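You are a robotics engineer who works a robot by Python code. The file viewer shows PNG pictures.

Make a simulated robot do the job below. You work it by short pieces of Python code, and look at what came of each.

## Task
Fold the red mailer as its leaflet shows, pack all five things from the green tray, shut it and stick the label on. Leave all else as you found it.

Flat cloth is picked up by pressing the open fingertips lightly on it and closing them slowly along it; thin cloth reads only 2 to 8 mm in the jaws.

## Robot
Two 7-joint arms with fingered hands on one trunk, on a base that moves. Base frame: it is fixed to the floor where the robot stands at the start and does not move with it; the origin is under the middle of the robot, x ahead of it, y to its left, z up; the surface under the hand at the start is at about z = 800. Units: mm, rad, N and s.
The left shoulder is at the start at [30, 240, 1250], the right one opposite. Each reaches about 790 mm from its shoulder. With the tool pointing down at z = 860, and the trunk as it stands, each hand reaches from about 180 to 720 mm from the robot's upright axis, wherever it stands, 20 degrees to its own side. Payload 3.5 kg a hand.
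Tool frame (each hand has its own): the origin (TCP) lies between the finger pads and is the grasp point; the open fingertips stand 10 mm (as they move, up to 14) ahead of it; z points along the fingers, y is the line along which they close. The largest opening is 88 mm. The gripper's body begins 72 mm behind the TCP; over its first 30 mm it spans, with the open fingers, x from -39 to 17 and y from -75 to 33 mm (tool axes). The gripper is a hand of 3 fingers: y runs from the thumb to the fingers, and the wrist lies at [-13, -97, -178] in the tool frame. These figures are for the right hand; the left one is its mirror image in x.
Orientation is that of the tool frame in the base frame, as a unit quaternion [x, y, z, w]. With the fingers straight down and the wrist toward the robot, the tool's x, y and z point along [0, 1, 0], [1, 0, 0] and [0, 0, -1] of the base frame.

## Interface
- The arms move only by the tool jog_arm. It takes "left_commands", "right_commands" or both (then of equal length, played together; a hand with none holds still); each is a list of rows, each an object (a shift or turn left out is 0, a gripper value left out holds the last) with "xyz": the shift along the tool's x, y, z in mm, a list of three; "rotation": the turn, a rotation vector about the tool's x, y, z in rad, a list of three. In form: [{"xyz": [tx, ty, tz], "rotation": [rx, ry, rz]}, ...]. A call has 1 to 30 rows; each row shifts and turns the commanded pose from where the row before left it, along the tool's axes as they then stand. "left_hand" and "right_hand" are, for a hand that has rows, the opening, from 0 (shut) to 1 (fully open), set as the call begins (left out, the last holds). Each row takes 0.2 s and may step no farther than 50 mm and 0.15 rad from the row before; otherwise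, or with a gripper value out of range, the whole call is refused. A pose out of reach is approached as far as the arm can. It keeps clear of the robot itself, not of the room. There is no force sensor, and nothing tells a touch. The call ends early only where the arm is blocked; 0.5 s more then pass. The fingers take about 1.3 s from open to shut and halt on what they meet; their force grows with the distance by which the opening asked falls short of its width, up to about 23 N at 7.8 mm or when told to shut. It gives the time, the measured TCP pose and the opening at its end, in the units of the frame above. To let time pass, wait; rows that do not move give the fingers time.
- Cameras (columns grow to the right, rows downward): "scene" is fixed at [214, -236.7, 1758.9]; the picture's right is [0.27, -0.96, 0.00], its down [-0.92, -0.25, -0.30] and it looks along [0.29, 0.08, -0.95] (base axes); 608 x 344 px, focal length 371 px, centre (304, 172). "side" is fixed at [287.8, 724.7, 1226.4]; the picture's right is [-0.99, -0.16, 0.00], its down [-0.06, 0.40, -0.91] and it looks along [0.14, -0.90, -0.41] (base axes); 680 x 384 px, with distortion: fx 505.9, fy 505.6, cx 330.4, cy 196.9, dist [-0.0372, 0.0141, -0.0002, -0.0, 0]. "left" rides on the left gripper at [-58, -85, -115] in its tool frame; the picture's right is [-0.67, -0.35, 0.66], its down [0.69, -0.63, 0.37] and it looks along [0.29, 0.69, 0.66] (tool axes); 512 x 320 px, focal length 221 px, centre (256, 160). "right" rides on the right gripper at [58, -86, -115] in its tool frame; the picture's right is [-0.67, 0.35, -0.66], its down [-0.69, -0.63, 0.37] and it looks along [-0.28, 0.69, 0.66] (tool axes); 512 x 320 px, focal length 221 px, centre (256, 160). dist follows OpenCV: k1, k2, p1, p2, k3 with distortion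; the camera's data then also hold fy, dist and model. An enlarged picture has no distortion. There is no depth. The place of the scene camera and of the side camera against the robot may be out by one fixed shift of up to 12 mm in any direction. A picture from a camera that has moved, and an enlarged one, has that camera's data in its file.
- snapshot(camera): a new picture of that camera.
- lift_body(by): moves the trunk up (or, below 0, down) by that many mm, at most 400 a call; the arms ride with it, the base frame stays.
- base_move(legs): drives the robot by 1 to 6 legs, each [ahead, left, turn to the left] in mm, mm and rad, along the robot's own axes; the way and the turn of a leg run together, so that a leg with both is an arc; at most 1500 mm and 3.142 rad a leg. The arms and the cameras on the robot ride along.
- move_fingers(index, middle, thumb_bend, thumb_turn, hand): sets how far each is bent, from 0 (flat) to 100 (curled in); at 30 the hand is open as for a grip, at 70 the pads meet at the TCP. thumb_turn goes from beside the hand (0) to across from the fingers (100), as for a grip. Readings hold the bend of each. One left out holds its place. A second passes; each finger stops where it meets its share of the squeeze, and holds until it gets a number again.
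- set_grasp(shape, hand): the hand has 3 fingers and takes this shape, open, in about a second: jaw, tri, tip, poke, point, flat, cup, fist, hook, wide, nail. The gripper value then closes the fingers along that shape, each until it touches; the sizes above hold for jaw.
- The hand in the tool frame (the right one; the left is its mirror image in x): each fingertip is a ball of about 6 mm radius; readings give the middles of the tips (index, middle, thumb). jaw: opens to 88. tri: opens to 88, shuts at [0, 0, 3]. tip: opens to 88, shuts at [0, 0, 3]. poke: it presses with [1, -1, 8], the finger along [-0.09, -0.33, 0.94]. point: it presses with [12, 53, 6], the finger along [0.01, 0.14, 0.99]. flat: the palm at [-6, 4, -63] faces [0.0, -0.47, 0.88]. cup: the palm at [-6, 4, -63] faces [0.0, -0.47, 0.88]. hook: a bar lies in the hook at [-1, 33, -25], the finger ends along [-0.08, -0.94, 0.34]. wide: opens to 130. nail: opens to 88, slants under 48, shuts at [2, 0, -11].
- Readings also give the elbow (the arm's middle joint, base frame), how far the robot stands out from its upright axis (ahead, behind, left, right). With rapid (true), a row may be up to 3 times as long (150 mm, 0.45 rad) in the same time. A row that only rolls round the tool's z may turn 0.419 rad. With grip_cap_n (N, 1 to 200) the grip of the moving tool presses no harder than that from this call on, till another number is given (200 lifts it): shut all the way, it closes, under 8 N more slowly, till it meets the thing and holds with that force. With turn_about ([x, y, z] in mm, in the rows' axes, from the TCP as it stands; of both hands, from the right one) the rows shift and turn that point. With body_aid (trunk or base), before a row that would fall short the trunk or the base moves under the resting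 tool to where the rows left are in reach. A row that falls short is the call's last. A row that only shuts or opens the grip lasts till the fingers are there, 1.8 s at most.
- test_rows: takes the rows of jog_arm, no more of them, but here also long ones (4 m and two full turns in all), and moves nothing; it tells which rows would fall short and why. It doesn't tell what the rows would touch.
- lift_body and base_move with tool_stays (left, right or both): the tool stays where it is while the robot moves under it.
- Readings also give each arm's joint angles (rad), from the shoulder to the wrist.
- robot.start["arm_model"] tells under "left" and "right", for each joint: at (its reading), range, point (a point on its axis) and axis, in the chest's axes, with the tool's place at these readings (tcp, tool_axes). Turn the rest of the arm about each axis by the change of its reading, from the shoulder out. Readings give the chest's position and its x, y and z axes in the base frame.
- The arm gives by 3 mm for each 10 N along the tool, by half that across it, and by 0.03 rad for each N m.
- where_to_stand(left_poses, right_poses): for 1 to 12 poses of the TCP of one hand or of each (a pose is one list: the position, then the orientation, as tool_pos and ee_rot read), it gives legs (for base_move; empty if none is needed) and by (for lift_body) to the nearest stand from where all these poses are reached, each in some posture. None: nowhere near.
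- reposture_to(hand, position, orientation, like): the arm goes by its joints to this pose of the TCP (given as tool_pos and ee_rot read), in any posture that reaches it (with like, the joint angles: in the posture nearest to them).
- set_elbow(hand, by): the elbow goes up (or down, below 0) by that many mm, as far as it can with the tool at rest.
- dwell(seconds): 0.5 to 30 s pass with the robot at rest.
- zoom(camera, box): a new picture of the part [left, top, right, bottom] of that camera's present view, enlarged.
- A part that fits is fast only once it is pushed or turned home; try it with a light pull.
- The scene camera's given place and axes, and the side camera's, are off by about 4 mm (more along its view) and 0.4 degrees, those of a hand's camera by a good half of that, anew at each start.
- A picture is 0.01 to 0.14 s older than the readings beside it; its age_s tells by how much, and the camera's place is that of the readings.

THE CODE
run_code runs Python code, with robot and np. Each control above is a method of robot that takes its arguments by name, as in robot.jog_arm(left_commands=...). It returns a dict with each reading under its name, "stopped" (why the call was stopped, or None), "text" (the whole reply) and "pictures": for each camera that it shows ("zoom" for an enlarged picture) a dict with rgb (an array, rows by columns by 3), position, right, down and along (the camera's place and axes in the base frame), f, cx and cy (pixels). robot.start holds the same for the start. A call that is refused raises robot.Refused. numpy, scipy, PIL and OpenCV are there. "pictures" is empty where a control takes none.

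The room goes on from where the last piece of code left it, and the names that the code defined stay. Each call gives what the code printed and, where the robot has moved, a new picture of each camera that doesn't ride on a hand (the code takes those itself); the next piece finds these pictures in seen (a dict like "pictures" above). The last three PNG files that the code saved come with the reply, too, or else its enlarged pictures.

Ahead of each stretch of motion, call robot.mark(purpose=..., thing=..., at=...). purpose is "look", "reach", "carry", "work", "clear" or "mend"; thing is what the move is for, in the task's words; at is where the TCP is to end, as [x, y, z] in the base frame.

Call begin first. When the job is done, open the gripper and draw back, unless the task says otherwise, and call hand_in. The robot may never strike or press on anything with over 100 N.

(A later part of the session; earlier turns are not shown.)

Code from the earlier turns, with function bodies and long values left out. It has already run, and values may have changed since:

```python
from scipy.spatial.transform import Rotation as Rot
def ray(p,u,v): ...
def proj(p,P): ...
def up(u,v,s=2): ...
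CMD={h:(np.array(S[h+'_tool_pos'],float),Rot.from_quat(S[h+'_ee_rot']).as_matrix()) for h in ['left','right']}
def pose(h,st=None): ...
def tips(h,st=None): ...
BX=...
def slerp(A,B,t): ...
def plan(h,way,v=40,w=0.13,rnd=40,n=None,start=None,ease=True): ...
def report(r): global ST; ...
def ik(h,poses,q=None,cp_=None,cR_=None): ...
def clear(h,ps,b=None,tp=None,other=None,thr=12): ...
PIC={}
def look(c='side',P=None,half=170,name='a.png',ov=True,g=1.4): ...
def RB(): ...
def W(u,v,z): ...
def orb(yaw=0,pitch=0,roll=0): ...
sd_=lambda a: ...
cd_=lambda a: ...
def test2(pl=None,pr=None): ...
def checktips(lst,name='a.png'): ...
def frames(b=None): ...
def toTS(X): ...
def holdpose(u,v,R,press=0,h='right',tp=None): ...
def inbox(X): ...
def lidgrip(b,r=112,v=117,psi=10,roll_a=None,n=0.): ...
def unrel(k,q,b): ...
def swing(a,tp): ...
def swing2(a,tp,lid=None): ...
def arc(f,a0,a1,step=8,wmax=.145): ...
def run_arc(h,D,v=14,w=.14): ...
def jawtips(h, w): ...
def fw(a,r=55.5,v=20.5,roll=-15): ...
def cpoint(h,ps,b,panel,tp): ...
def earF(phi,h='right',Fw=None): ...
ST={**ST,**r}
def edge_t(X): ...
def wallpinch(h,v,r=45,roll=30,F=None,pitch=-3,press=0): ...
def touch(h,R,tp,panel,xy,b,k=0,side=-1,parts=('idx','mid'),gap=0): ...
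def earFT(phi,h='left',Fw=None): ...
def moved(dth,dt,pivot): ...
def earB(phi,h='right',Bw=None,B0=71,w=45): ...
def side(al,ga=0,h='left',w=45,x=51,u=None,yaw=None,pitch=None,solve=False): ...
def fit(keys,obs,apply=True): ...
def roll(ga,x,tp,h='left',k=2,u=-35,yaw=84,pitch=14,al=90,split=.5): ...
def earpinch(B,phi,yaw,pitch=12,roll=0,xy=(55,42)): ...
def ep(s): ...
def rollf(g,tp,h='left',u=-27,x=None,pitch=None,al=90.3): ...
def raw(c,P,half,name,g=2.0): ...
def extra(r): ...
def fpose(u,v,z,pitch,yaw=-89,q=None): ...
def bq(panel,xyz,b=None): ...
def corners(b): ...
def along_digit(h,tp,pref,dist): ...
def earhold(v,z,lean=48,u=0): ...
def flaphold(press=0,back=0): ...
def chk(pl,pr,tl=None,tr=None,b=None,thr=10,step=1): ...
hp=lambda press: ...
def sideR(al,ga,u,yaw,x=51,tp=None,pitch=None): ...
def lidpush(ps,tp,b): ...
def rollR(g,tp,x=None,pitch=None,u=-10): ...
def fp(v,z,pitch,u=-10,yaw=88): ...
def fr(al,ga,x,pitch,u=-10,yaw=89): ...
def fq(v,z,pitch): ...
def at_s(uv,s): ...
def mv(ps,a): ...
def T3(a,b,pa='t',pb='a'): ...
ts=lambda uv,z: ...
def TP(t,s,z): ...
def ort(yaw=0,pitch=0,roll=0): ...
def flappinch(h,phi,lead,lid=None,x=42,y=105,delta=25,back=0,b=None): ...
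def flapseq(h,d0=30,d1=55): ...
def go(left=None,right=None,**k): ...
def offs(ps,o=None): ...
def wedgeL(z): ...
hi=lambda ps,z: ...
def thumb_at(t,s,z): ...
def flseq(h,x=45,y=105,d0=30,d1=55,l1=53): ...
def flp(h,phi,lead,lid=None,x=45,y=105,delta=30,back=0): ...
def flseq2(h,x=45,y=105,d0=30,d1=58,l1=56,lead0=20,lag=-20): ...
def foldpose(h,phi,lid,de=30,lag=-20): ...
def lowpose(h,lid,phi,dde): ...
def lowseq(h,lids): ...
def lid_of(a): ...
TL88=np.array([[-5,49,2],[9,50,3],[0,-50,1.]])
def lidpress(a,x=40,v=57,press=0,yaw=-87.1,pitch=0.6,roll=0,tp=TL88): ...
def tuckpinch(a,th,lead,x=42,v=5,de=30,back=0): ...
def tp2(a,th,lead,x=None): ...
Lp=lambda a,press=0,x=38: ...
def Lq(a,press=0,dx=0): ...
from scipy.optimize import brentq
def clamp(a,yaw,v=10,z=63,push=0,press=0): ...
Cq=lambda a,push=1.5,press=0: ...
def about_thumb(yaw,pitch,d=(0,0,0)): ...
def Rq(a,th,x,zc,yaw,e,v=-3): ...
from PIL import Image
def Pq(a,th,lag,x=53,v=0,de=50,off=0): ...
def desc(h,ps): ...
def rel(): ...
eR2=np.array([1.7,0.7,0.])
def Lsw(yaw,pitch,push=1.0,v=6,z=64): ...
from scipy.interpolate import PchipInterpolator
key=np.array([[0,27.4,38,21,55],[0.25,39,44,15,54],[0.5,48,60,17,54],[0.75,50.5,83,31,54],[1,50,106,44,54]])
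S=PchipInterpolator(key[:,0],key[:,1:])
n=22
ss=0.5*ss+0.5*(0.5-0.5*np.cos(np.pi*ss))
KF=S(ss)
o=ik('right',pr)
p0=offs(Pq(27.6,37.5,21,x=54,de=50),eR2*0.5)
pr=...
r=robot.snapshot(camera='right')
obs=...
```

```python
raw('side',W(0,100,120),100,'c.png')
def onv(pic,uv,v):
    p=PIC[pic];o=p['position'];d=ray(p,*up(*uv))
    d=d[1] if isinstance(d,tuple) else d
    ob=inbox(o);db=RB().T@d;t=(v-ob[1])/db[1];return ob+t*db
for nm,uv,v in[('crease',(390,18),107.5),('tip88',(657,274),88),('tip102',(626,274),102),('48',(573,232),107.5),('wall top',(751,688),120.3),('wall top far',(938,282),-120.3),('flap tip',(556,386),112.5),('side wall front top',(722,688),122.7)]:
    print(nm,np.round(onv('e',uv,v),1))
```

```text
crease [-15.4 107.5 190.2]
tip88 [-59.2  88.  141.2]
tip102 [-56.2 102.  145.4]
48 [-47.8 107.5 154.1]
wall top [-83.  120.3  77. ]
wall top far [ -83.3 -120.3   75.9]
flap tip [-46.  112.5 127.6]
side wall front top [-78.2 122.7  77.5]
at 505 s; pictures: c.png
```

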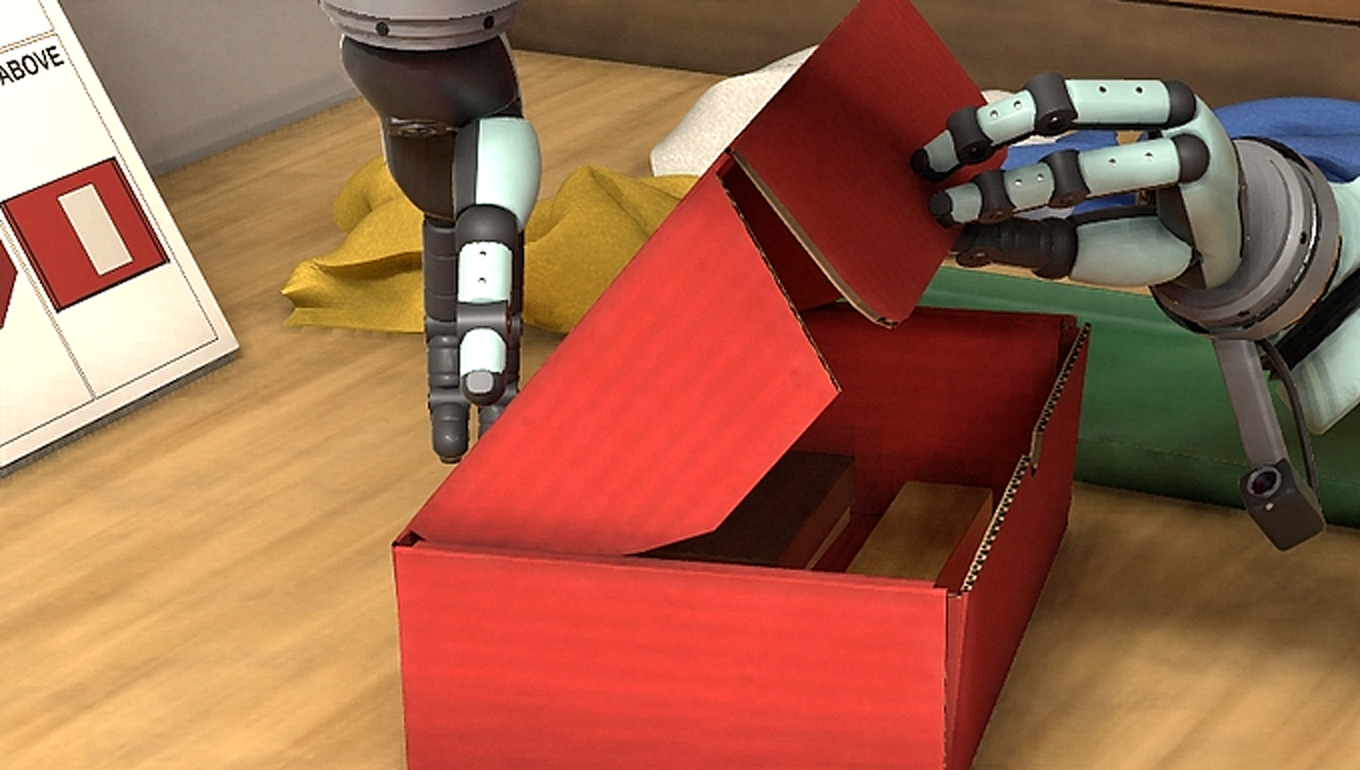

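```python
print('hinge',np.round(onv('c',(412,535),112.5),1),'crease',np.round(onv('c',(729,153),112.5),1),'tip',np.round(onv('c',(899,322),88),1))
BX.update(B=88.0,F=84.9,tuck=99);BX['lid']=lid_of(50.3);rel()
Hh=inbox(frames()['lid'][:3,3]);print(Hh)
TM=np.array([[6,6,3.4],[-9.5,6,3.2],[0,-54,0.]])
def Fq(phi,D,v,R): return (W(Hh[0]-D*cd_(phi),v,Hh[2]+D*sd_(phi))-R@TM[1],R)
P0,R0=CMD['right'];m=inbox(P0+R0@TM[1]);print('cmd middle',m,np.hypot(m[0]-Hh[0],m[2]-Hh[2]),np.degrees(np.arctan2(m[2]-Hh[2],Hh[0]-m[0])))
def solve_a(phi,D,th):
    pass
for yaw,e in[(42,40),(35,40),(42,48),(50,45)]:
    R1=orb(yaw,90-e);print('---',yaw,e)
    for s,a in[(0,50),(0.25,49),(0.5,47),(0.75,43),(1,38),(1,33),(1,28),(1,24)]:
        R=slerp(R0,R1,s);p=Fq(a-17,153,-5,R)
        print(s,a,desc('right',p),'th',np.round(inbox(p[0]+R@TM[2]),0),clear('right',p,{'lid':lid_of(a),'tuck':102},TM,thr=9))
```

```text
ps box [array([-60.2,   9.4, 146.7]), array([-51.7,  -4.7, 159.9]), array([-51.4,  -4.7, 136.6])]
R tips tuck [array([61.1,  9.4, -4.2]), array([45.6, -4.7, -6.5]), array([62.9, -4.7,  9.2])]
L tips box [array([84.9,  7.4, 64.8]), array([101.6,   3.2,  61.4]), array([ 64.2,  83.7, 109.7])]
L idx on B [63.6  7.4 -6.2] thumb on lid [ 36.6  83.7 -11.1]
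Dc [156.9, 156.2]
[79.05  0.   74.46]
cmd middle [-47.24  -4.5  155.29] 149.94313385543896 32.622837901208904
--- 42 40
0 50 tcp [-54.  -4. 147.] wrist [-169. -158.   81.] cam [-147.  -72.   44.] z-el -0 z-yaw 31 x-el -39 th [-36. -33. 105.] tuck:idx3 -3.2
0.25 49 tcp [-53.  -3. 144.] wrist [-126. -165.   45.] cam [-112.  -74.   20.] z-el 12 z-yaw 41 x-el -41 th [-23. -25. 105.] F:ring -6.2; tuck:idx3 -3.6; eFR:ring -3.0; oR:ring 3.1; sR:ring 5.4; iR:ring 5.0; table:cam -4.0
0.5 47 tcp [-54.  -3. 140.] wrist [ -79. -162.   17.] cam [-76. -68.   1.] z-el 24 z-yaw 51 x-el -42 th [-14. -16. 106.] base:cam -18.9; F:wrist -21.3; tuck:idx3 -3.7; eFR:wrist -22.8; oR:wrist -25.6; sR:ring -7.1; iR:wrist -18.4; table:cam -23.7
0.75 43 tcp [-57.  -2. 130.] wrist [ -32. -150.   -6.] cam [-40. -55. -14.] z-el 34 z-yaw 64 x-el -43 th [-10.  -6. 105.] base:wrist -23.4; F:palm -10.8; tuck:idx3 -3.4; eBR:wrist 6.2; eFR:wrist -32.3; oR:wrist -35.0; sR:ring -2.6; iR:wrist -29.0; table:wrist -44.0
1 38 tcp [-61.  -0. 119.] wrist [  14. -129.  -19.] cam [ -8. -36. -22.] z-el 43 z-yaw 81 x-el -43 th [ -9.   5. 104.] base:wrist -38.5; F:palm -12.5; tuck:idx3 -2.9; flR:ring 6.2; eBR:wrist -27.1; eFR:wrist -26.4; oR:wrist -31.6; iR:wrist -34.8; table:wrist -57.1
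1 33 tcp [-65.  -0. 106.] wrist [  10. -129.  -32.] cam [-12. -36. -35.] z-el 43 z-yaw 81 x-el -43 th [-14.   5.  91.] base:wrist -30.9; F:palm -13.5; tuck:mid3 -2.0; eBR:wrist -15.6; eFR:wrist -18.4; oR:wrist -24.3; iR:wrist -25.4; table:wrist -69.8
1 28 tcp [-68.  -0.  93.] wrist [   7. -129.  -45.] cam [-15. -36. -48.] z-el 43 z-yaw 81 x-el -43 th [-17.   5.  79.] base:wrist -17.9; F:palm -12.4; tuck:mid3 -2.0; eBR:wrist -4.3; eFR:ring -7.6; oR:wrist -13.9; iR:wrist -12.9; table:wrist -82.8
1 24 tcp [-70.  -0.  83.] wrist [   5. -129.  -55.] cam [-17. -36. -58.] z-el 43 z-yaw 81 x-el -43 th [-18.   5.  68.] base:palm -9.5; F:palm -13.0; tuck:mid3 -2.0; eBR:wrist 5.4; eFR:ring -2.2; oR:ring -5.0; iR:ring -6.9; table:wrist -93.3
--- 35 40
0 50 tcp [-54.  -4. 147.] wrist [-169. -158.   81.] cam [-147.  -72.   44.] z-el -0 z-yaw 31 x-el -39 th [-36. -33. 105.] tuck:idx3 -3.2
0.25 49 tcp [-53.  -3. 144.] wrist [-131. -164.   47.] cam [-114.  -73.   20.] z-el 12 z-yaw 39 x-el -42 th [-24. -27. 106.] F:ring -3.5; tuck:idx3 -3.9; eFR:ring -0.1; oR:ring 6.1; sR:ring 8.3; iR:ring 7.8; table:cam -3.4
0.5 47 tcp [-54.  -3. 140.] wrist [ -88. -162.   18.] cam [-79. -69.   2.] z-el 23 z-yaw 48 x-el -43 th [-14. -19. 107.] base:cam -15.8; F:wrist -20.9; tuck:idx3 -4.4; eFR:wrist -21.9; oR:wrist -23.1; sR:ring -8.4; iR:wrist -15.0; table:cam -22.9
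0.75 43 tcp [-57.  -2. 130.] wrist [ -45. -153.   -4.] cam [-44. -58. -13.] z-el 34 z-yaw 59 x-el -44 th [-10. -10. 106.] base:wrist -20.7; F:palm -12.9; tuck:idx3 -4.4; eFR:wrist -30.0; oR:wrist -32.6; sR:ring -3.8; iR:wrist -26.6; table:wrist -42.5
1 38 tcp [-60.  -1. 119.] wrist [  -1. -137.  -19.] cam [-12. -42. -22.] z-el 43 z-yaw 74 x-el -43 th [ -9.  -2. 104.] base:wrist -38.5; F:palm -13.1; tuck:idx3 -4.1; eBR:wrist -17.4; eFR:wrist -33.4; oR:wrist -36.6; iR:wrist -39.0; table:wrist -57.1
1 33 tcp [-65.  -1. 106.] wrist [  -6. -137.  -32.] cam [-16. -42. -35.] z-el 43 z-yaw 74 x-el -43 th [-13.  -2.  91.] base:wrist -30.9; F:palm -13.2; tuck:idx3 -3.1; eBR:wrist -7.2; eFR:wrist -21.3; oR:wrist -28.5; iR:wrist -26.3; table:wrist -69.8
1 28 tcp [-68.  -1.  93.] wrist [  -9. -137.  -45.] cam [-19. -42. -48.] z-el 43 z-yaw 74 x-el -43 th [-16.  -2.  79.] base:wrist -17.9; F:palm -13.2; tuck:idx3 -2.2; eBR:wrist 3.7; eFR:ring -9.3; oR:wrist -16.0; iR:wrist -13.3; table:wrist -82.8
1 24 tcp [-69.  -1.  83.] wrist [ -10. -137.  -55.] cam [-21. -42. -58.] z-el 43 z-yaw 74 x-el -43 th [-18.  -2.  68.] base:palm -9.5; F:palm -13.2; tuck:mid3 -2.0; eFR:ring -7.0; oR:ring -9.2; iR:ring -8.5; table:wrist -93.3
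--- 42 48
0 50 tcp [-54.  -4. 147.] wrist [-169. -158.   81.] cam [-147.  -72.   44.] z-el -0 z-yaw 31 x-el -39 th [-36. -33. 105.] tuck:idx3 -3.2
0.25 49 tcp [-54.  -3. 144.] wrist [-129. -167.   51.] cam [-116.  -76.   23.] z-el 10 z-yaw 41 x-el -41 th [-25. -26. 105.] F:ring -3.4; tuck:idx3 -3.3; eFR:ring -1.0; oR:ring 4.7; sR:ring 7.1; iR:ring 6.8; table:cam -0.6
0.5 47 tcp [-55.  -3. 140.] wrist [ -86. -167.   24.] cam [-84. -74.   5.] z-el 20 z-yaw 51 x-el -43 th [-16. -18. 104.] base:cam -10.5; F:wrist -16.9; tuck:idx3 -3.2; eFR:wrist -18.1; oR:wrist -20.1; sR:ring -7.4; iR:wrist -12.4; table:cam -19.3
0.75 43 tcp [-58.  -2. 130.] wrist [ -43. -159.    2.] cam [-53. -65. -11.] z-el 29 z-yaw 63 x-el -44 th [-13.  -8. 101.] base:wrist -12.7; F:palm -10.2; tuck:idx3 -2.8; eFR:wrist -24.7; oR:wrist -27.5; sR:ring -9.0; iR:wrist -21.5; table:wrist -36.1
1 38 tcp [-62.  -1. 118.] wrist [  -1. -142.  -14.] cam [-24. -50. -23.] z-el 36 z-yaw 77 x-el -45 th [-12.   3.  98.] base:wrist -33.5; F:palm -13.0; tuck:idx3 -2.1; flR:ring 4.6; eBR:wrist -19.5; eFR:wrist -37.9; oR:wrist -38.6; sR:ring 8.0; iR:wrist -34.4; table:wrist -52.3
1 33 tcp [-66.  -1. 106.] wrist [  -5. -142.  -27.] cam [-28. -50. -36.] z-el 36 z-yaw 77 x-el -45 th [-17.   3.  85.] base:wrist -35.6; F:palm -13.4; tuck:mid3 -2.0; eBR:wrist -10.3; eFR:wrist -26.0; oR:wrist -34.1; iR:wrist -30.1; table:wrist -64.9
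1 28 tcp [-69.  -1.  93.] wrist [  -8. -142.  -40.] cam [-31. -50. -49.] z-el 36 z-yaw 77 x-el -45 th [-20.   3.  72.] base:wrist -22.6; F:palm -13.3; tuck:mid3 -2.0; eBR:wrist -0.0; eFR:wrist -13.4; oR:wrist -21.1; iR:wrist -17.7; table:wrist -77.9
1 24 tcp [-71.  -1.  82.] wrist [ -10. -142.  -50.] cam [-33. -50. -60.] z-el 36 z-yaw 77 x-el -45 th [-21.   3.  62.] base:wrist -12.1; F:palm -13.2; tuck:mid3 -2.0; eBR:wrist 8.4; eFR:ring -9.3; oR:wrist -10.6; iR:ring -9.0; table:wrist -88.4
--- 50 45
0 50 tcp [-54.  -4. 147.] wrist [-169. -158.   81.] cam [-147.  -72.   44.] z-el -0 z-yaw 31 x-el -39 th [-36. -33. 105.] tuck:idx3 -3.2
0.25 49 tcp [-54.  -3. 144.] wrist [-123. -168.   47.] cam [-113.  -76.   21.] z-el 11 z-yaw 43 x-el -41 th [-24. -24. 105.] F:ring -7.8; tuck:idx3 -3.0; eFR:ring -5.5; oR:ring 0.7; sR:ring 3.0; iR:ring 2.7; table:cam -2.4
0.5 47 tcp [-55.  -3. 140.] wrist [ -73. -166.   19.] cam [-77. -72.   3.] z-el 22 z-yaw 55 x-el -42 th [-15. -14. 105.] base:cam -17.4; F:cam -19.0; tuck:idx3 -2.7; eFR:wrist -19.7; oR:wrist -22.7; sR:ring -8.3; iR:wrist -16.6; table:cam -21.8
0.75 43 tcp [-58.  -2. 130.] wrist [ -24. -151.   -3.] cam [-43. -58. -13.] z-el 31 z-yaw 69 x-el -43 th [-12.  -2. 103.] base:wrist -20.1; F:palm -6.5; tuck:idx3 -2.0; flR:ring 7.9; eBR:wrist 0.2; eFR:wrist -30.6; oR:wrist -33.3; sR:ring -5.3; iR:wrist -27.3; table:wrist -40.8
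1 38 tcp [-62.  -1. 119.] wrist [  23. -127.  -16.] cam [-13. -38. -23.] z-el 39 z-yaw 86 x-el -45 th [-13.  11. 100.] base:wrist -38.9; F:palm -11.5; tuck:mid3 -2.0; flR:ring 4.1; eBR:wrist -30.9; eFR:wrist -22.6; oR:wrist -32.0; iR:wrist -34.9; table:wrist -54.4
1 33 tcp [-66.  -1. 106.] wrist [  18. -127.  -29.] cam [-17. -38. -36.] z-el 39 z-yaw 86 x-el -45 th [-17.  11.  87.] base:wrist -33.6; F:palm -13.0; tuck:mid3 -2.0; flR:ring 8.0; eBR:wrist -21.0; eFR:wrist -17.9; oR:wrist -24.6; iR:wrist -27.1; table:wrist -67.1
1 28 tcp [-70.  -1.  93.] wrist [  15. -127.  -42.] cam [-20. -38. -49.] z-el 39 z-yaw 86 x-el -45 th [-20.  11.  74.] base:wrist -20.6; F:palm -12.9; tuck:mid3 -2.0; eBR:wrist -9.5; eFR:ring -8.3; oR:wrist -15.6; iR:wrist -15.2; table:wrist -80.1
1 24 tcp [-71.  -1.  82.] wrist [  13. -127.  -53.] cam [-22. -38. -59.] z-el 39 z-yaw 86 x-el -45 th [-22.  11.  64.] base:wrist -10.0; F:palm -13.5; tuck:mid3 -2.0; eBR:wrist 0.4; eFR:ring -3.5; oR:wrist -6.2; iR:ring -8.3; table:wrist -90.6
at 505 s; pictures: none, as the robot has not moved
```

```python
def sl(A,B,s): return A@Rot.from_rotvec(s*Rot.from_matrix(A.T@B).as_rotvec()).as_matrix()
print('hinge',np.round(onv('c',(412,535),112.5),1),'crease',np.round(onv('c',(729,153),112.5),1),'tip',np.round(onv('c',(899,322),88),1))
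print(desc('right',(P0,orb(42,50))))
for yaw,e in[(42,38),(45,45)]:
    R1=orb(yaw,90-e);print('---',yaw,e,np.degrees(Rot.from_matrix(R0.T@R1).magnitude()))
    for s,a in[(0,50),(0.25,49),(0.5,47.5),(0.75,45),(1,41),(1,38),(1,33),(1,28),(1,24)]:
        R=sl(R0,R1,s);p=Fq(a-17,153,-5,R)
        print(s,a,desc('right',p),'th',np.round(inbox(p[0]+R@TM[2]),0),clear('right',p,{'lid':lid_of(a),'tuck':102},TM,thr=9))
```

```text
hinge [ 76.3 112.5  75.2] crease [-16.3 112.5 190.9] tip [-58.   88.  139.6]
tcp [-52.  -3. 145.] wrist [  23. -132.    7.] cam [  1. -39.   4.] z-el 43 z-yaw 81 x-el -43
--- 42 38 63.61149729735341
0 50 tcp [-54.  -4. 147.] wrist [-169. -158.   81.] cam [-147.  -72.   44.] z-el -0 z-yaw 31 x-el -39 th [-36. -33. 105.] tuck:idx3 -3.2
0.25 49 tcp [-53.  -3. 144.] wrist [-126. -164.   44.] cam [-111.  -73.   19.] z-el 13 z-yaw 41 x-el -41 th [-23. -25. 105.] F:ring -6.9; tuck:idx3 -3.7; eFR:ring -3.2; oR:ring 2.6; sR:ring 5.0; iR:ring 4.6; table:cam -4.8
0.5 47.5 tcp [-53.  -2. 141.] wrist [ -77. -161.   16.] cam [-73. -67.   1.] z-el 25 z-yaw 51 x-el -42 th [-12. -16. 108.] base:cam -19.1; F:wrist -22.3; tuck:idx3 -4.0; eFR:wrist -23.9; oR:wrist -26.8; sR:ring -6.9; iR:wrist -20.1; table:cam -23.5
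0.75 45 tcp [-55.  -1. 135.] wrist [ -26. -148.   -3.] cam [-35. -53. -10.] z-el 36 z-yaw 65 x-el -43 th [ -6.  -5. 111.] base:wrist -23.0; F:palm -5.8; tuck:idx3 -4.0; eBR:wrist 0.6; eFR:wrist -34.3; oR:wrist -37.0; sR:ring -5.4; iR:wrist -31.0; table:wrist -40.9
1 41 tcp [-58.  -0. 127.] wrist [  21. -125.  -13.] cam [ -1. -32. -14.] z-el 44 z-yaw 82 x-el -42 th [ -6.   6. 113.] base:wrist -38.1; F:palm -10.2; tuck:idx3 -3.6; flR:ring 4.7; eBR:wrist -32.0; eFR:wrist -23.3; oR:wrist -33.0; iR:wrist -36.0; table:wrist -50.5
1 38 tcp [-61.  -0. 119.] wrist [  18. -125.  -20.] cam [ -4. -32. -21.] z-el 44 z-yaw 82 x-el -42 th [ -9.   6. 106.] base:wrist -39.3; F:palm -13.0; tuck:idx3 -3.1; flR:ring 7.3; eBR:wrist -26.7; eFR:wrist -22.2; oR:wrist -28.8; iR:wrist -31.9; table:wrist -57.9
1 33 tcp [-65.  -0. 107.] wrist [  14. -125.  -33.] cam [ -8. -32. -34.] z-el 44 z-yaw 82 x-el -42 th [-13.   6.  93.] base:wrist -30.1; F:palm -13.3; tuck:idx3 -2.1; eBR:wrist -15.8; eFR:wrist -15.8; oR:wrist -21.5; iR:wrist -23.4; table:wrist -70.6
1 28 tcp [-68.  -0.  94.] wrist [  11. -125.  -46.] cam [-11. -32. -47.] z-el 44 z-yaw 82 x-el -42 th [-16.   6.  80.] base:wrist -17.1; F:palm -12.9; tuck:mid3 -2.0; eBR:wrist -4.4; eFR:ring -5.3; oR:wrist -11.8; iR:wrist -11.4; table:wrist -83.6
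1 24 tcp [-70.  -0.  83.] wrist [   9. -125.  -56.] cam [-13. -32. -57.] z-el 44 z-yaw 82 x-el -42 th [-18.   6.  70.] base:palm -10.2; F:palm -13.1; tuck:mid3 -2.0; eBR:wrist 5.4; eFR:ring 0.2; oR:ring -2.6; iR:ring -5.5; table:wrist -94.1
--- 45 45 60.146143810122815
0 50 tcp [-54.  -4. 147.] wrist [-169. -158.   81.] cam [-147.  -72.   44.] z-el -0 z-yaw 31 x-el -39 th [-36. -33. 105.] tuck:idx3 -3.2
0.25 49 tcp [-54.  -3. 144.] wrist [-126. -167.   48.] cam [-114.  -76.   22.] z-el 11 z-yaw 41 x-el -41 th [-24. -25. 105.] F:ring -6.0; tuck:idx3 -3.3; eFR:ring -3.3; oR:ring 2.8; sR:ring 5.2; iR:ring 4.8; table:cam -2.1
0.5 47.5 tcp [-54.  -3. 141.] wrist [ -79. -166.   22.] cam [-79. -72.   4.] z-el 22 z-yaw 52 x-el -42 th [-15. -16. 106.] base:cam -15.9; F:wrist -18.4; tuck:idx3 -3.3; eFR:wrist -19.9; oR:wrist -22.8; sR:ring -8.6; iR:wrist -15.9; table:cam -20.2
0.75 45 tcp [-56.  -2. 135.] wrist [ -31. -154.    3.] cam [-44. -60.  -8.] z-el 31 z-yaw 65 x-el -44 th [ -9.  -5. 108.] base:wrist -14.7; F:palm -3.9; tuck:idx3 -3.1; flR:ring 7.7; eBR:wrist 6.8; eFR:wrist -28.5; oR:wrist -31.3; sR:ring -8.2; iR:wrist -25.3; table:wrist -35.0
1 41 tcp [-59.  -1. 126.] wrist [  15. -134.   -9.] cam [-13. -42. -16.] z-el 39 z-yaw 81 x-el -45 th [ -9.   6. 108.] base:wrist -36.5; F:palm -7.4; tuck:idx3 -2.6; flR:ring -0.5; eBR:wrist -35.2; eFR:wrist -32.4; oR:wrist -38.6; sR:ring 6.0; iR:wrist -39.2; table:wrist -47.0
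1 38 tcp [-62.  -1. 119.] wrist [  12. -134.  -16.] cam [-16. -42. -23.] z-el 39 z-yaw 81 x-el -45 th [-12.   6. 100.] base:wrist -38.9; F:palm -12.2; tuck:mid3 -2.0; flR:ring 2.7; eBR:wrist -28.4; eFR:wrist -31.7; oR:wrist -36.3; iR:wrist -38.6; table:wrist -54.4
1 33 tcp [-66.  -1. 106.] wrist [   7. -134.  -29.] cam [-20. -42. -36.] z-el 39 z-yaw 81 x-el -45 th [-16.   6.  87.] base:wrist -33.6; F:palm -12.5; tuck:mid3 -2.0; eBR:wrist -17.1; eFR:wrist -22.5; oR:wrist -29.2; iR:wrist -28.9; table:wrist -67.1
1 28 tcp [-69.  -1.  93.] wrist [   4. -134.  -42.] cam [-23. -42. -49.] z-el 39 z-yaw 81 x-el -45 th [-19.   6.  74.] base:wrist -20.6; F:palm -12.6; tuck:mid3 -2.0; eBR:wrist -5.8; eFR:wrist -10.1; oR:wrist -18.0; iR:wrist -16.0; table:wrist -80.1
1 24 tcp [-71.  -1.  82.] wrist [   3. -134.  -53.] cam [-25. -42. -59.] z-el 39 z-yaw 81 x-el -45 th [-21.   6.  64.] base:wrist -10.0; F:palm -12.6; tuck:mid3 -2.0; eBR:wrist 3.6; eFR:ring -7.0; oR:ring -8.6; iR:ring -9.1; table:wrist -90.6
at 505 s; pictures: none, as the robot has not moved
```

```python
import types
used={}
def names(c):
    s=set(c.co_names)
    for k in c.co_consts:
        if isinstance(k,types.CodeType): s|=names(k)
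    return s
for k,f in list(globals().items()):
    if isinstance(f,types.FunctionType) and f.__globals__ is globals():
        for nm in names(f.__code__):
            if nm in globals() and not callable(globals()[nm]) and not isinstance(globals()[nm],types.ModuleType): used.setdefault(nm,[]).append(k)
print(used)
Rc=R0.copy();R0=np.array([[0,1,0],[1,0,0],[0,0,-1.]])
print(desc('right',(P0,orb(42,50))))
```

```text
{'CC': ['Z', 'SN'], 'robot': ['Z', 'test', 'SN', 'drive', 'test2', '_go'], 'AM': ['fk', 'ik', 'f'], 'T': ['fk', 'rows_from', 'tips', 'corr', 'solve', 'slerp', 'ang', 'report', 'ik', 'hand_balls', 'clear', 'align', 'back_pose', 'drive', 'f', 'holdpose', 'inbox', 'lidgrip', 'swing2', 'earhold', 'flaphold', 'lidpush', 'lowpose', 'desc', 'onv', 'sl'], 'R0': ['ori'], 'CMD': ['test', 'plan', 'report', 'go', 'resync', 'test2', '_go', 'run_arc'], 'ST': ['pose', 'tips', 'report', 'ik', 'hand_caps', 'clear', 'at_tip', 'basepose', 'drive', 'resync', 'f', '_go'], 'off': ['offs', 'fq'], 'KN': ['solve'], 'cams': ['solve'], 'O': ['solve'], 'r_': ['solve', 'sample', 'ik', 'fit', 'f', 'rel', 'bq', 'TP', 'hi', 'lowpose', 'Lq', 'clamp'], 'full': ['solve'], 'BX': ['frames', 'bp', 'clear', 'look', 'fit', 'RB', 'W', 'back_pose', '_frames0', 'lidgrip', 'swing', 'unrel', 'swing2', 'touch', 'earF', 'cpoint', 'wallpinch', 'earFT', 'moved', 'bq', 'lidpush', 'flappinch', 'flseq', 'flseq2', 'lid_of', 'lidpress', 'tuckpinch', 'tp2', 'clamp', 'Pq'], 'POLY': ['overlay', 'clear', 'touch', 'cpoint', 'lidpush'], 'PIC': ['look', 'fit', 'raw', 'T3', 'onv'], 'RP': ['back_pose'], 'PHI': ['TS2W', 'toTS', 'moved', 'ort'], 'HW': ['_frames0'], 'HV': ['_frames0'], 'HU': ['_frames0'], 'CL': ['holdpose'], 'Rh': ['hp'], 'CLl': ['hp'], 'LAST': ['_go'], 'qp': ['fw'], 'eR': ['ep', 'Rq'], 'Rr0': ['ep'], 'qR':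 ['ep'], 'qf': ['fpose'], 'qF': ['fr', 'fp'], 'cm': ['earhold'], 'ct': ['earhold'], 'Rs': ['flaphold', 'thumb_at'], 'tpS': ['flaphold', 'sideR'], 'p': ['at_s', 'ts'], 'o': ['at_s'], 'c_old': ['mv'], 'c_new': ['mv'], 'dth': ['mv'], 'Cw': ['wedgeL'], 'Rwl': ['wedgeL'], 'th': ['thumb_at'], 'oR_': ['foldpose'], 'oL_': ['foldpose'], 'LEAD': ['foldpose'], 'B0': ['lowpose', 'lowseq'], 'vb': ['lowpose', 'lidpress'], 'ST0': ['lowpose'], 'CM0': ['lowpose'], 'oL2': ['Lp'], 'q0': ['tp2'], 'cpin': ['tp2'], 'Rl2': ['Lq'], 'TL88': ['Lq', 'clamp', 'about_thumb', 'Lsw'], 'B1': ['Lq'], 'cl_loc': ['Lq'], 'TW': ['Rq'], 'B2': ['Rq'], 'oL3': ['Cq', 'about_thumb', 'Lsw'], 'TH': ['about_thumb'], 'TM': ['Fq'], 'Hh': ['Fq']}
tcp [-52.  -3. 145.] wrist [-191. -146.  185.] cam [-197.  -56.  153.] z-el -40 z-yaw 42 x-el 0
at 505 s; pictures: none, as the robot has not moved
```

```python
BX.update(B=88.8);BX['lid']=lid_of(50.6);BX['tuck']=99.5;Hh=inbox(frames()['lid'][:3,3]);print(Hh);rel()
for yaw,e in[(42,38),(45,45)]:
    R1=orb(yaw,90-e);print('---',yaw,e,np.degrees(Rot.from_matrix(Rc.T@R1).magnitude()))
    for s,a in[(0,50),(0.25,49),(0.5,47.5),(0.75,45),(1,41),(1,38),(1,33),(1,28),(1,24)]:
        R=sl(Rc,R1,s);ps=Fq(a-17,151,-5,R)
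        print(s,a,desc('right',ps),'th',np.round(inbox(ps[0]+R@TM[2]),0),clear('right',ps,{'lid':lid_of(a),'tuck':104},TM,thr=9))
```

```text
[78.03  0.   74.48]
R tips box [array([-60.2,   9.4, 146.7]), array([-51.7,  -4.7, 159.9]), array([-51.4,  -4.7, 136.6])]
R tips tuck [array([61.2,  9.4, -3.7]), array([45.7, -4.7, -6. ]), array([63. , -4.7,  9.6])]
L tips box [array([84.9,  7.4, 64.8]), array([101.6,   3.2,  61.4]), array([ 64.2,  83.7, 109.7])]
L idx on B [63.5  7.4 -7.1] thumb on lid [ 36.   83.7 -11.7]
Dc [156.0, 155.4]
--- 42 38 52.39634777501353
0 50 tcp [-53.  -4. 146.] wrist [-168. -158.   80.] cam [-147.  -72.   43.] z-el -0 z-yaw 31 x-el -39 th [-35. -33. 104.] tuck:idx3 -3.3
0.25 49 tcp [-57.  -3. 145.] wrist [-186. -154.  101.] cam [-172.  -67.   64.] z-el -10 z-yaw 31 x-el -30 th [-49. -31. 100.] tuck:mid3 -2.5
0.5 47.5 tcp [-61.  -3. 144.] wrist [-199. -150.  124.] cam [-192.  -62.   88.] z-el -20 z-yaw 33 x-el -20 th [-64. -29.  97.] tuck:mid3 -2.5
0.75 45 tcp [-65.  -2. 140.] wrist [-208. -147.  147.] cam [-207.  -58.  113.] z-el -29 z-yaw 36 x-el -10 th [-80. -27.  94.] tuck:mid3 -2.5
1 41 tcp [-71.  -2. 133.] wrist [-211. -146.  166.] cam [-216.  -55.  136.] z-el -38 z-yaw 42 x-el 0 th [-96. -24.  91.] tuck:mid3 -2.5
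1 38 tcp [-74.  -2. 126.] wrist [-214. -146.  159.] cam [-219.  -55.  129.] z-el -38 z-yaw 42 x-el 0 th [-99. -24.  83.] tuck:mid3 -2.5
1 33 tcp [-78.  -2. 113.] wrist [-218. -146.  146.] cam [-224.  -55.  116.] z-el -38 z-yaw 42 x-el 0 th [-103.  -24.   71.] tuck:mid3 -2.5
1 28 tcp [-81.  -2. 101.] wrist [-221. -146.  134.] cam [-227.  -55.  104.] z-el -38 z-yaw 42 x-el 0 th [-106.  -24.   58.] tuck:mid3 -2.5
1 24 tcp [-83.  -2.  90.] wrist [-223. -146.  123.] cam [-228.  -55.   93.] z-el -38 z-yaw 42 x-el 0 th [-108.  -24.   48.] tuck:mid3 -2.5
--- 45 45 56.74321968507433
0 50 tcp [-53.  -4. 146.] wrist [-168. -158.   80.] cam [-147.  -72.   43.] z-el -0 z-yaw 31 x-el -39 th [-35. -33. 104.] tuck:idx3 -3.3
0.25 49 tcp [-57.  -3. 145.] wrist [-187. -155.  108.] cam [-174.  -70.   68.] z-el -12 z-yaw 32 x-el -31 th [-51. -32. 100.] tuck:mid3 -2.5
0.5 47.5 tcp [-61.  -3. 144.] wrist [-198. -153.  138.] cam [-194.  -67.   97.] z-el -24 z-yaw 33 x-el -21 th [-66. -32.  98.] tuck:mid3 -2.5
0.75 45 tcp [-66.  -3. 141.] wrist [-202. -151.  167.] cam [-207.  -64.  127.] z-el -35 z-yaw 38 x-el -11 th [-82. -31.  97.] tuck:mid3 -2.5
1 41 tcp [-71.  -3. 134.] wrist [-200. -150.  191.] cam [-213.  -62.  154.] z-el -45 z-yaw 45 x-el -0 th [-98. -30.  96.] tuck:mid3 -2.5
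1 38 tcp [-74.  -3. 127.] wrist [-203. -150.  184.] cam [-216.  -62.  147.] z-el -45 z-yaw 45 x-el -0 th [-101.  -30.   88.] tuck:mid3 -2.5
1 33 tcp [-78.  -3. 114.] wrist [-207. -150.  171.] cam [-220.  -62.  135.] z-el -45 z-yaw 45 x-el -0 th [-105.  -30.   76.] tuck:mid3 -2.5
1 28 tcp [-82.  -3. 101.] wrist [-210. -150.  159.] cam [-223.  -62.  122.] z-el -45 z-yaw 45 x-el -0 th [-109.  -30.   63.] lid:mid1 8.1; tuck:mid3 -2.5
1 24 tcp [-83.  -3.  91.] wrist [-211. -150.  148.] cam [-225.  -62.  111.] z-el -45 z-yaw 45 x-el -0 th [-110.  -30.   53.] lid:mid1 5.4; tuck:mid2 -3.1
at 505 s; pictures: none, as the robot has not moved
```

```python
robot.mark(purpose='work',thing="the red mailer's front tuck",at=[float(x) for x in pose('right')[0]])
r=robot.move_fingers(thumb_bend=28,hand='right');report(r)
print(ST['right_fingertips'],ST['left_fingertips']);rel()
raw('side',W(0,100,120),100,'c.png');raw('scene',W(0,0,100),150,'b.png')
```

```text
left pos [ 525.5 -220.8  887.7] err [2.41 0.69 0.6 ] rot [-0.006, -0.005, 0.002] w 79.9 bend [38.0, 30.0, 33.0, 97.0] elbow [380.2, 26.2, 1136.5]
right pos [ 391.3 -255.9  944.9] err [-1.41 -0.82  0.26] rot [0.001, 0.003, -0.001] w 44.1 bend [63.0, 66.0, 30.0, 100.0] elbow [-12.5, -442.1, 959.7]
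t 506.1 chest [-7.1, -66.9, 1231.0]
[[7.5, 7.8, 4.6], [-8.9, 9.2, 3.3], [-4.7, -49.1, 0.6]] [[-4.5, 40.3, 4.1], [10.0, 50.0, 2.9], [-0.1, -50.5, 1.6]]
R tips box [array([-54.9,   7.5, 146.2]), array([-49.8,  -3.2, 157.6]), array([-34.8, -33.6, 109.9])]
R tips tuck [array([58.1,  7.5,  0.7]), array([46.1, -3.2, -3. ]), array([ 72.2, -33.6,  39.7])]
L tips box [array([84.3,  6.9, 65.1]), array([101. ,   2.7,  61.6]), array([ 64.1,  83.3, 110.1])]
L idx on B [63.8  6.9 -6.5] thumb on lid [ 36.3  83.3 -11.8]
Dc [151.0, 152.5]
at 507 s; pictures: scene, side, c.png, b.png
```

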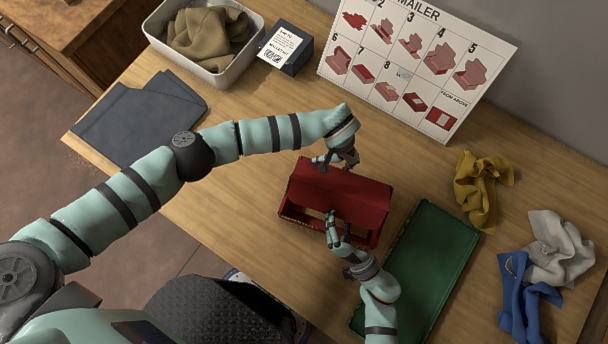

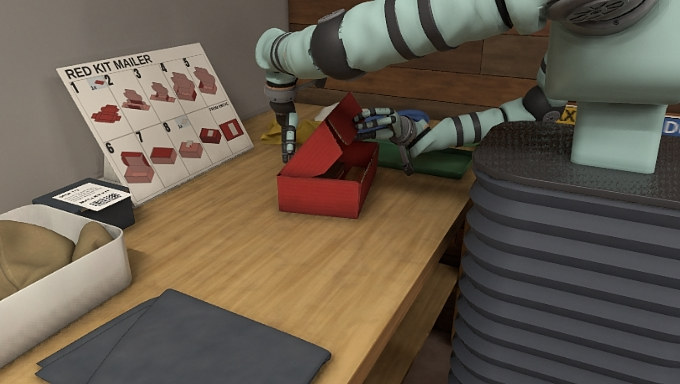

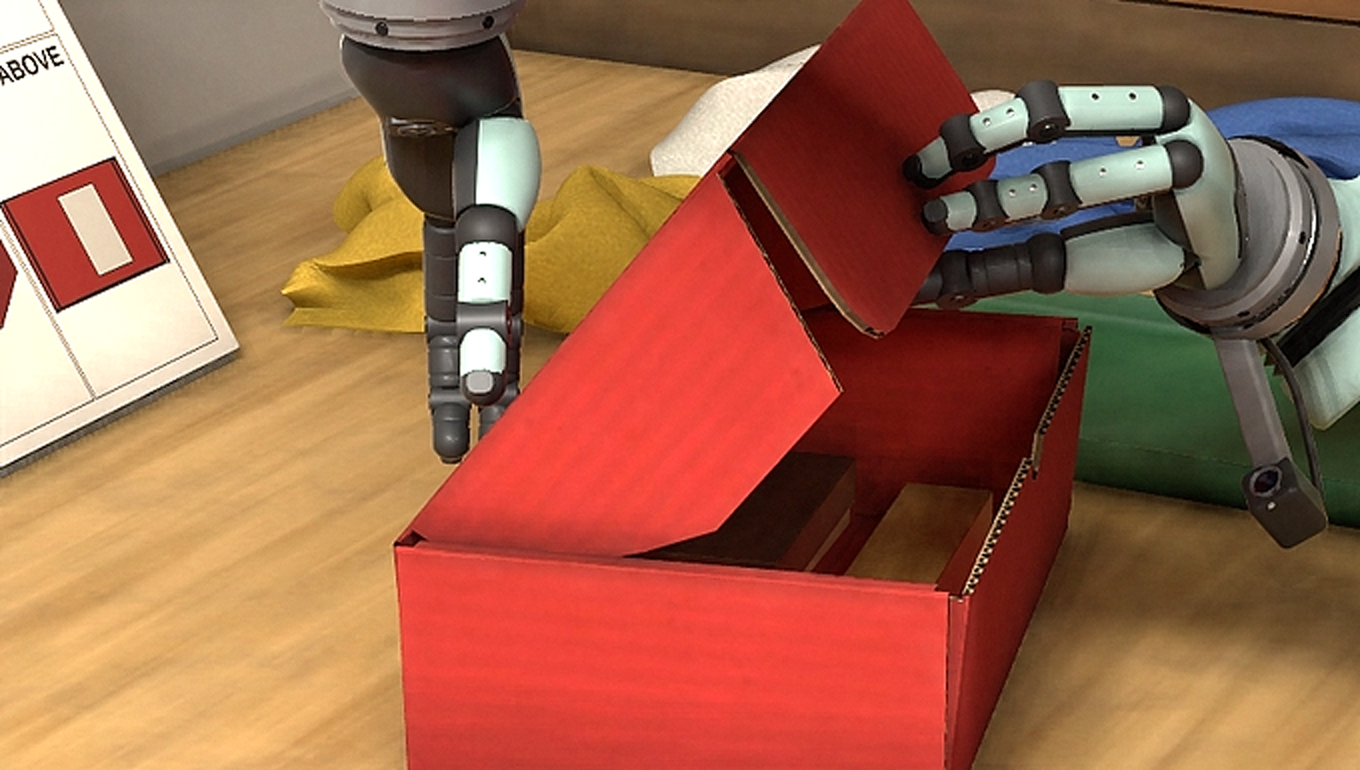

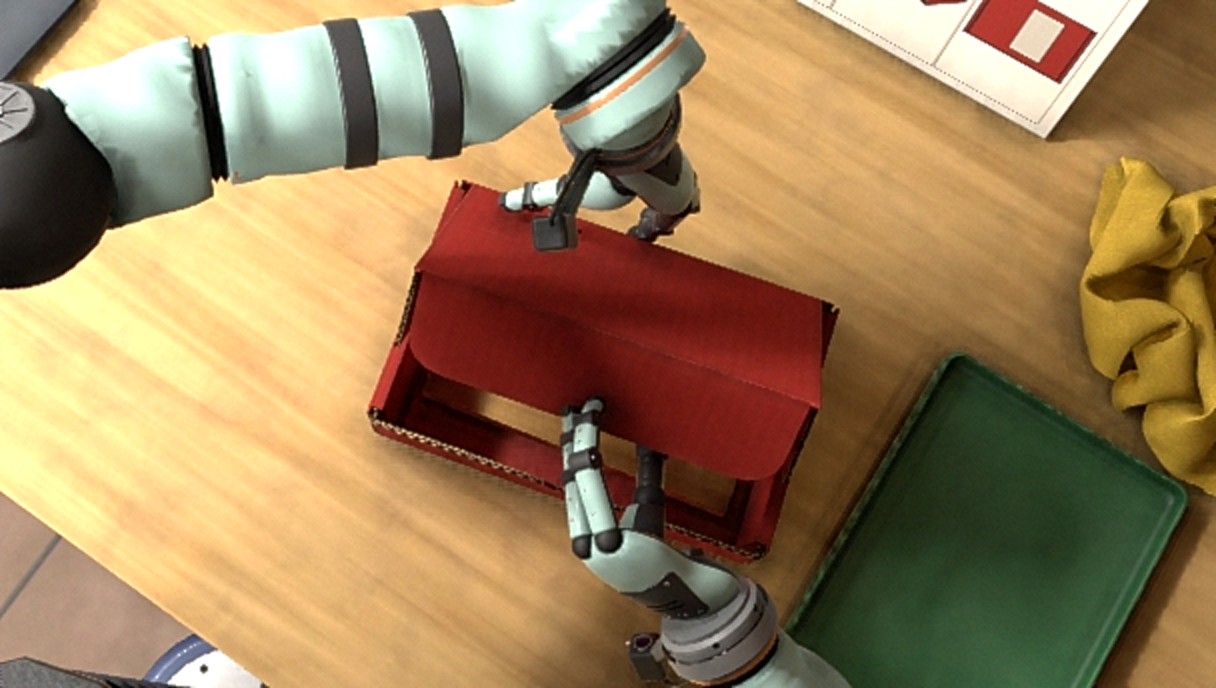

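```python
TM=np.array([[7,7.8,4.6],[-8.9,9.2,3.3],[-3,-52,0.]])
eL=np.array([2.0,0.7,1.2])
I0=CMD['left'][0]+CMD['left'][1]@TL88[0];print('I0',inbox(I0+eL))
def Lc(a,yaw,press=0,I=None):
    I=I0 if I is None else I;Tl=np.linalg.inv(frames({**BX,'lid':lid_of(a)})['lid'])
    g=lambda pt:(Tl@np.r_[I+eL+orb(yaw,pt)@(TL88[2]-TL88[0]),1])
    pt=brentq(lambda pt:g(pt)[2]+7.9-press,-60,25);R=orb(yaw,pt);return (I-R@TL88[0],R),pt,g(pt)[:3]
cl=RB().T@CMD['left'][1];yawL=np.degrees(np.arctan2(-cl[1,2],-cl[0,2]));print('left yaw now',yawL, [(a,round(Lc(a,yawL)[1],1)) for a in(50,54,57)])
m=inbox(CMD['right'][0]+CMD['right'][1]@TM[1]);D0=np.hypot(m[0]-Hh[0],m[2]-Hh[2]);ph0=np.degrees(np.arctan2(m[2]-Hh[2],Hh[0]-m[0]));print(m,D0,ph0)
N1=14;ss=np.linspace(0,1,N1+1)[1:];sr=0.5-0.5*np.cos(np.pi*ss);sr=0.5*sr+0.5*ss
R1=orb(42,52);pr=[];pl=[];bs=[]
for s in sr:
    a=50.3-13.3*(0.35*s+0.65*s*s)
    pr.append(Fq(ph0-(50.3-a),D0+0.5*s,m[1],sl(Rc,R1,s)))
    pl.append(Lc(a+6.3*max(0,1-s/0.35),yawL+(-59-yawL)*s,press=1.5*s)[0]);bs.append({'lid':lid_of(a),'tuck':103})
print(np.round([np.linalg.norm(b[0]-a[0]) for a,b in zip([CMD['left']]+pl,pl)],1),np.round([np.linalg.norm(b[0]-a[0]) for a,b in zip([CMD['right']]+pr,pr)],1))
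chk(pl,pr,tl=TL88,tr=TM,b=bs,thr=8,step=2);print(test2(pl,pr));print(Lc(37,-59,1.5)[1:])
```

```text
I0 [85.94 -1.34 63.16]
left yaw now -72.16493021253959 [(50, -24.1), (54, -26.2), (57, -28.0)]
[-48.45  -2.31 157.38] 151.22395438754467 33.24185008792687
[0.8 0.5 0.7 0.8 0.9 0.9 0.9 0.9 0.9 0.8 0.8 0.7 0.6 0.5] [0.9 1.2 1.6 2.  2.4 2.7 3.1 3.3 3.4 3.4 3.3 3.  2.6 2.1]
0 L B:idx2 -1.8; lid:idx2 -1.7 | R tuck:idx3 -5.4
2 L B:idx2 -1.7; lid:idx2 -1.5 | R tuck:idx3 -3.8
4 L B:idx2 -1.6; lid:th3 -2.4 | R tuck:mid3 -2.9
6 L B:idx3 -1.5; lid:th3 -3.0 | R tuck:mid3 -2.8
8 L B:idx3 -1.5; lid:th3 -3.2 | R tuck:mid3 -2.7
10 L B:idx3 -1.5; lid:th3 -3.4 | R F:th3 4.4; tuck:mid3 -2.6
12 L B:idx3 -1.5; lid:th3 -3.6 | R F:th3 7.0; tuck:mid3 -2.5
every row is in reach
(-26.11791199071501, array([46.6 , 77.05, -6.4 ]))
at 509 s; pictures: scene, side
```

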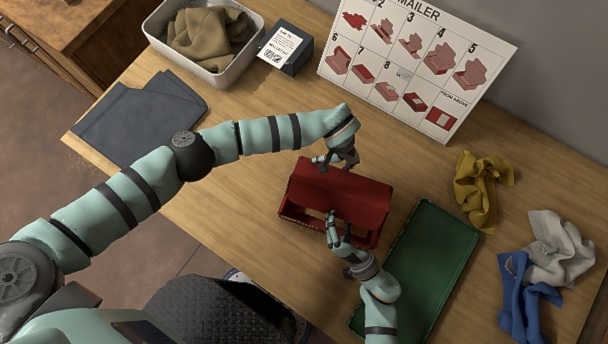

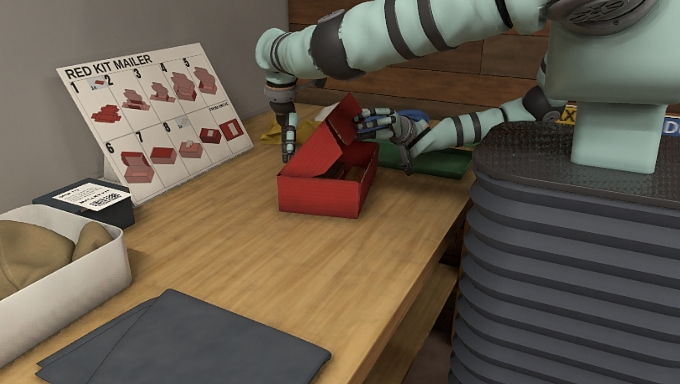

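```python
pr=[];pl=[];bs=[]
for s in sr:
    a=50.3-11.8*(0.15*s+0.85*s**3)
    pr.append(Fq(ph0-(50.3-a),D0+1.5*s,m[1],sl(Rc,R1,s)))
    pl.append(Lc(a+6.3*max(0,1-s/0.5),yawL+(-60-yawL)*s,press=1.2*s)[0]);bs.append({'lid':lid_of(a),'tuck':103})
chk(None,pr,tr=TM,b=bs,thr=9,step=1)
robot.mark(purpose='work',thing="the red mailer's lid and front tuck",at=[float(x) for x in pr[-1][0]])
r=go(left=pl,right=pr)
print(ST['right_fingertips'],ST['left_fingertips'])
raw('side',W(0,100,100),110,'a.png');raw('scene',W(0,0,100),150,'b.png')
```

```text
0 L  | R tuck:idx3 -5.4
1 L  | R tuck:idx3 -4.6
2 L  | R tuck:idx3 -3.8
3 L  | R tuck:idx3 -2.8
4 L  | R tuck:mid3 -2.5
5 L  | R tuck:mid3 -2.4
6 L  | R tuck:mid3 -2.3
7 L  | R tuck:mid3 -2.1
8 L  | R tuck:mid3 -2.0
9 L  | R tuck:mid3 -1.9
10 L  | R tuck:mid3 -1.8
11 L  | R tuck:mid3 -1.7
12 L  | R tuck:mid3 -1.6
13 L  | R tuck:mid3 -1.5
left pos [ 515.7 -220.8  887.6] err [1.72 1.99 1.93] rot [-0.001, -0.002, 0.002] w 79.8 bend [38.0, 30.0, 33.0, 97.0] elbow [386.6, 43.4, 1129.3]
right pos [ 365.6 -252.2  925.7] err [-2.95 -0.77  0.6 ] rot [0.002, 0.003, -0.003] w 45.5 bend [64.0, 66.0, 34.0, 100.0] elbow [-32.6, -521.3, 1012.8]
t 512.4 chest [-7.3, -66.7, 1230.9]
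[[8.0, 6.2, 5.4], [-7.7, 9.0, 3.6], [-6.2, -51.2, -0.1]] [[-4.5, 40.3, 4.1], [10.0, 50.0, 2.9], [-0.1, -50.5, 1.6]]
at 514 s; pictures: scene, side, a.png, b.png
```

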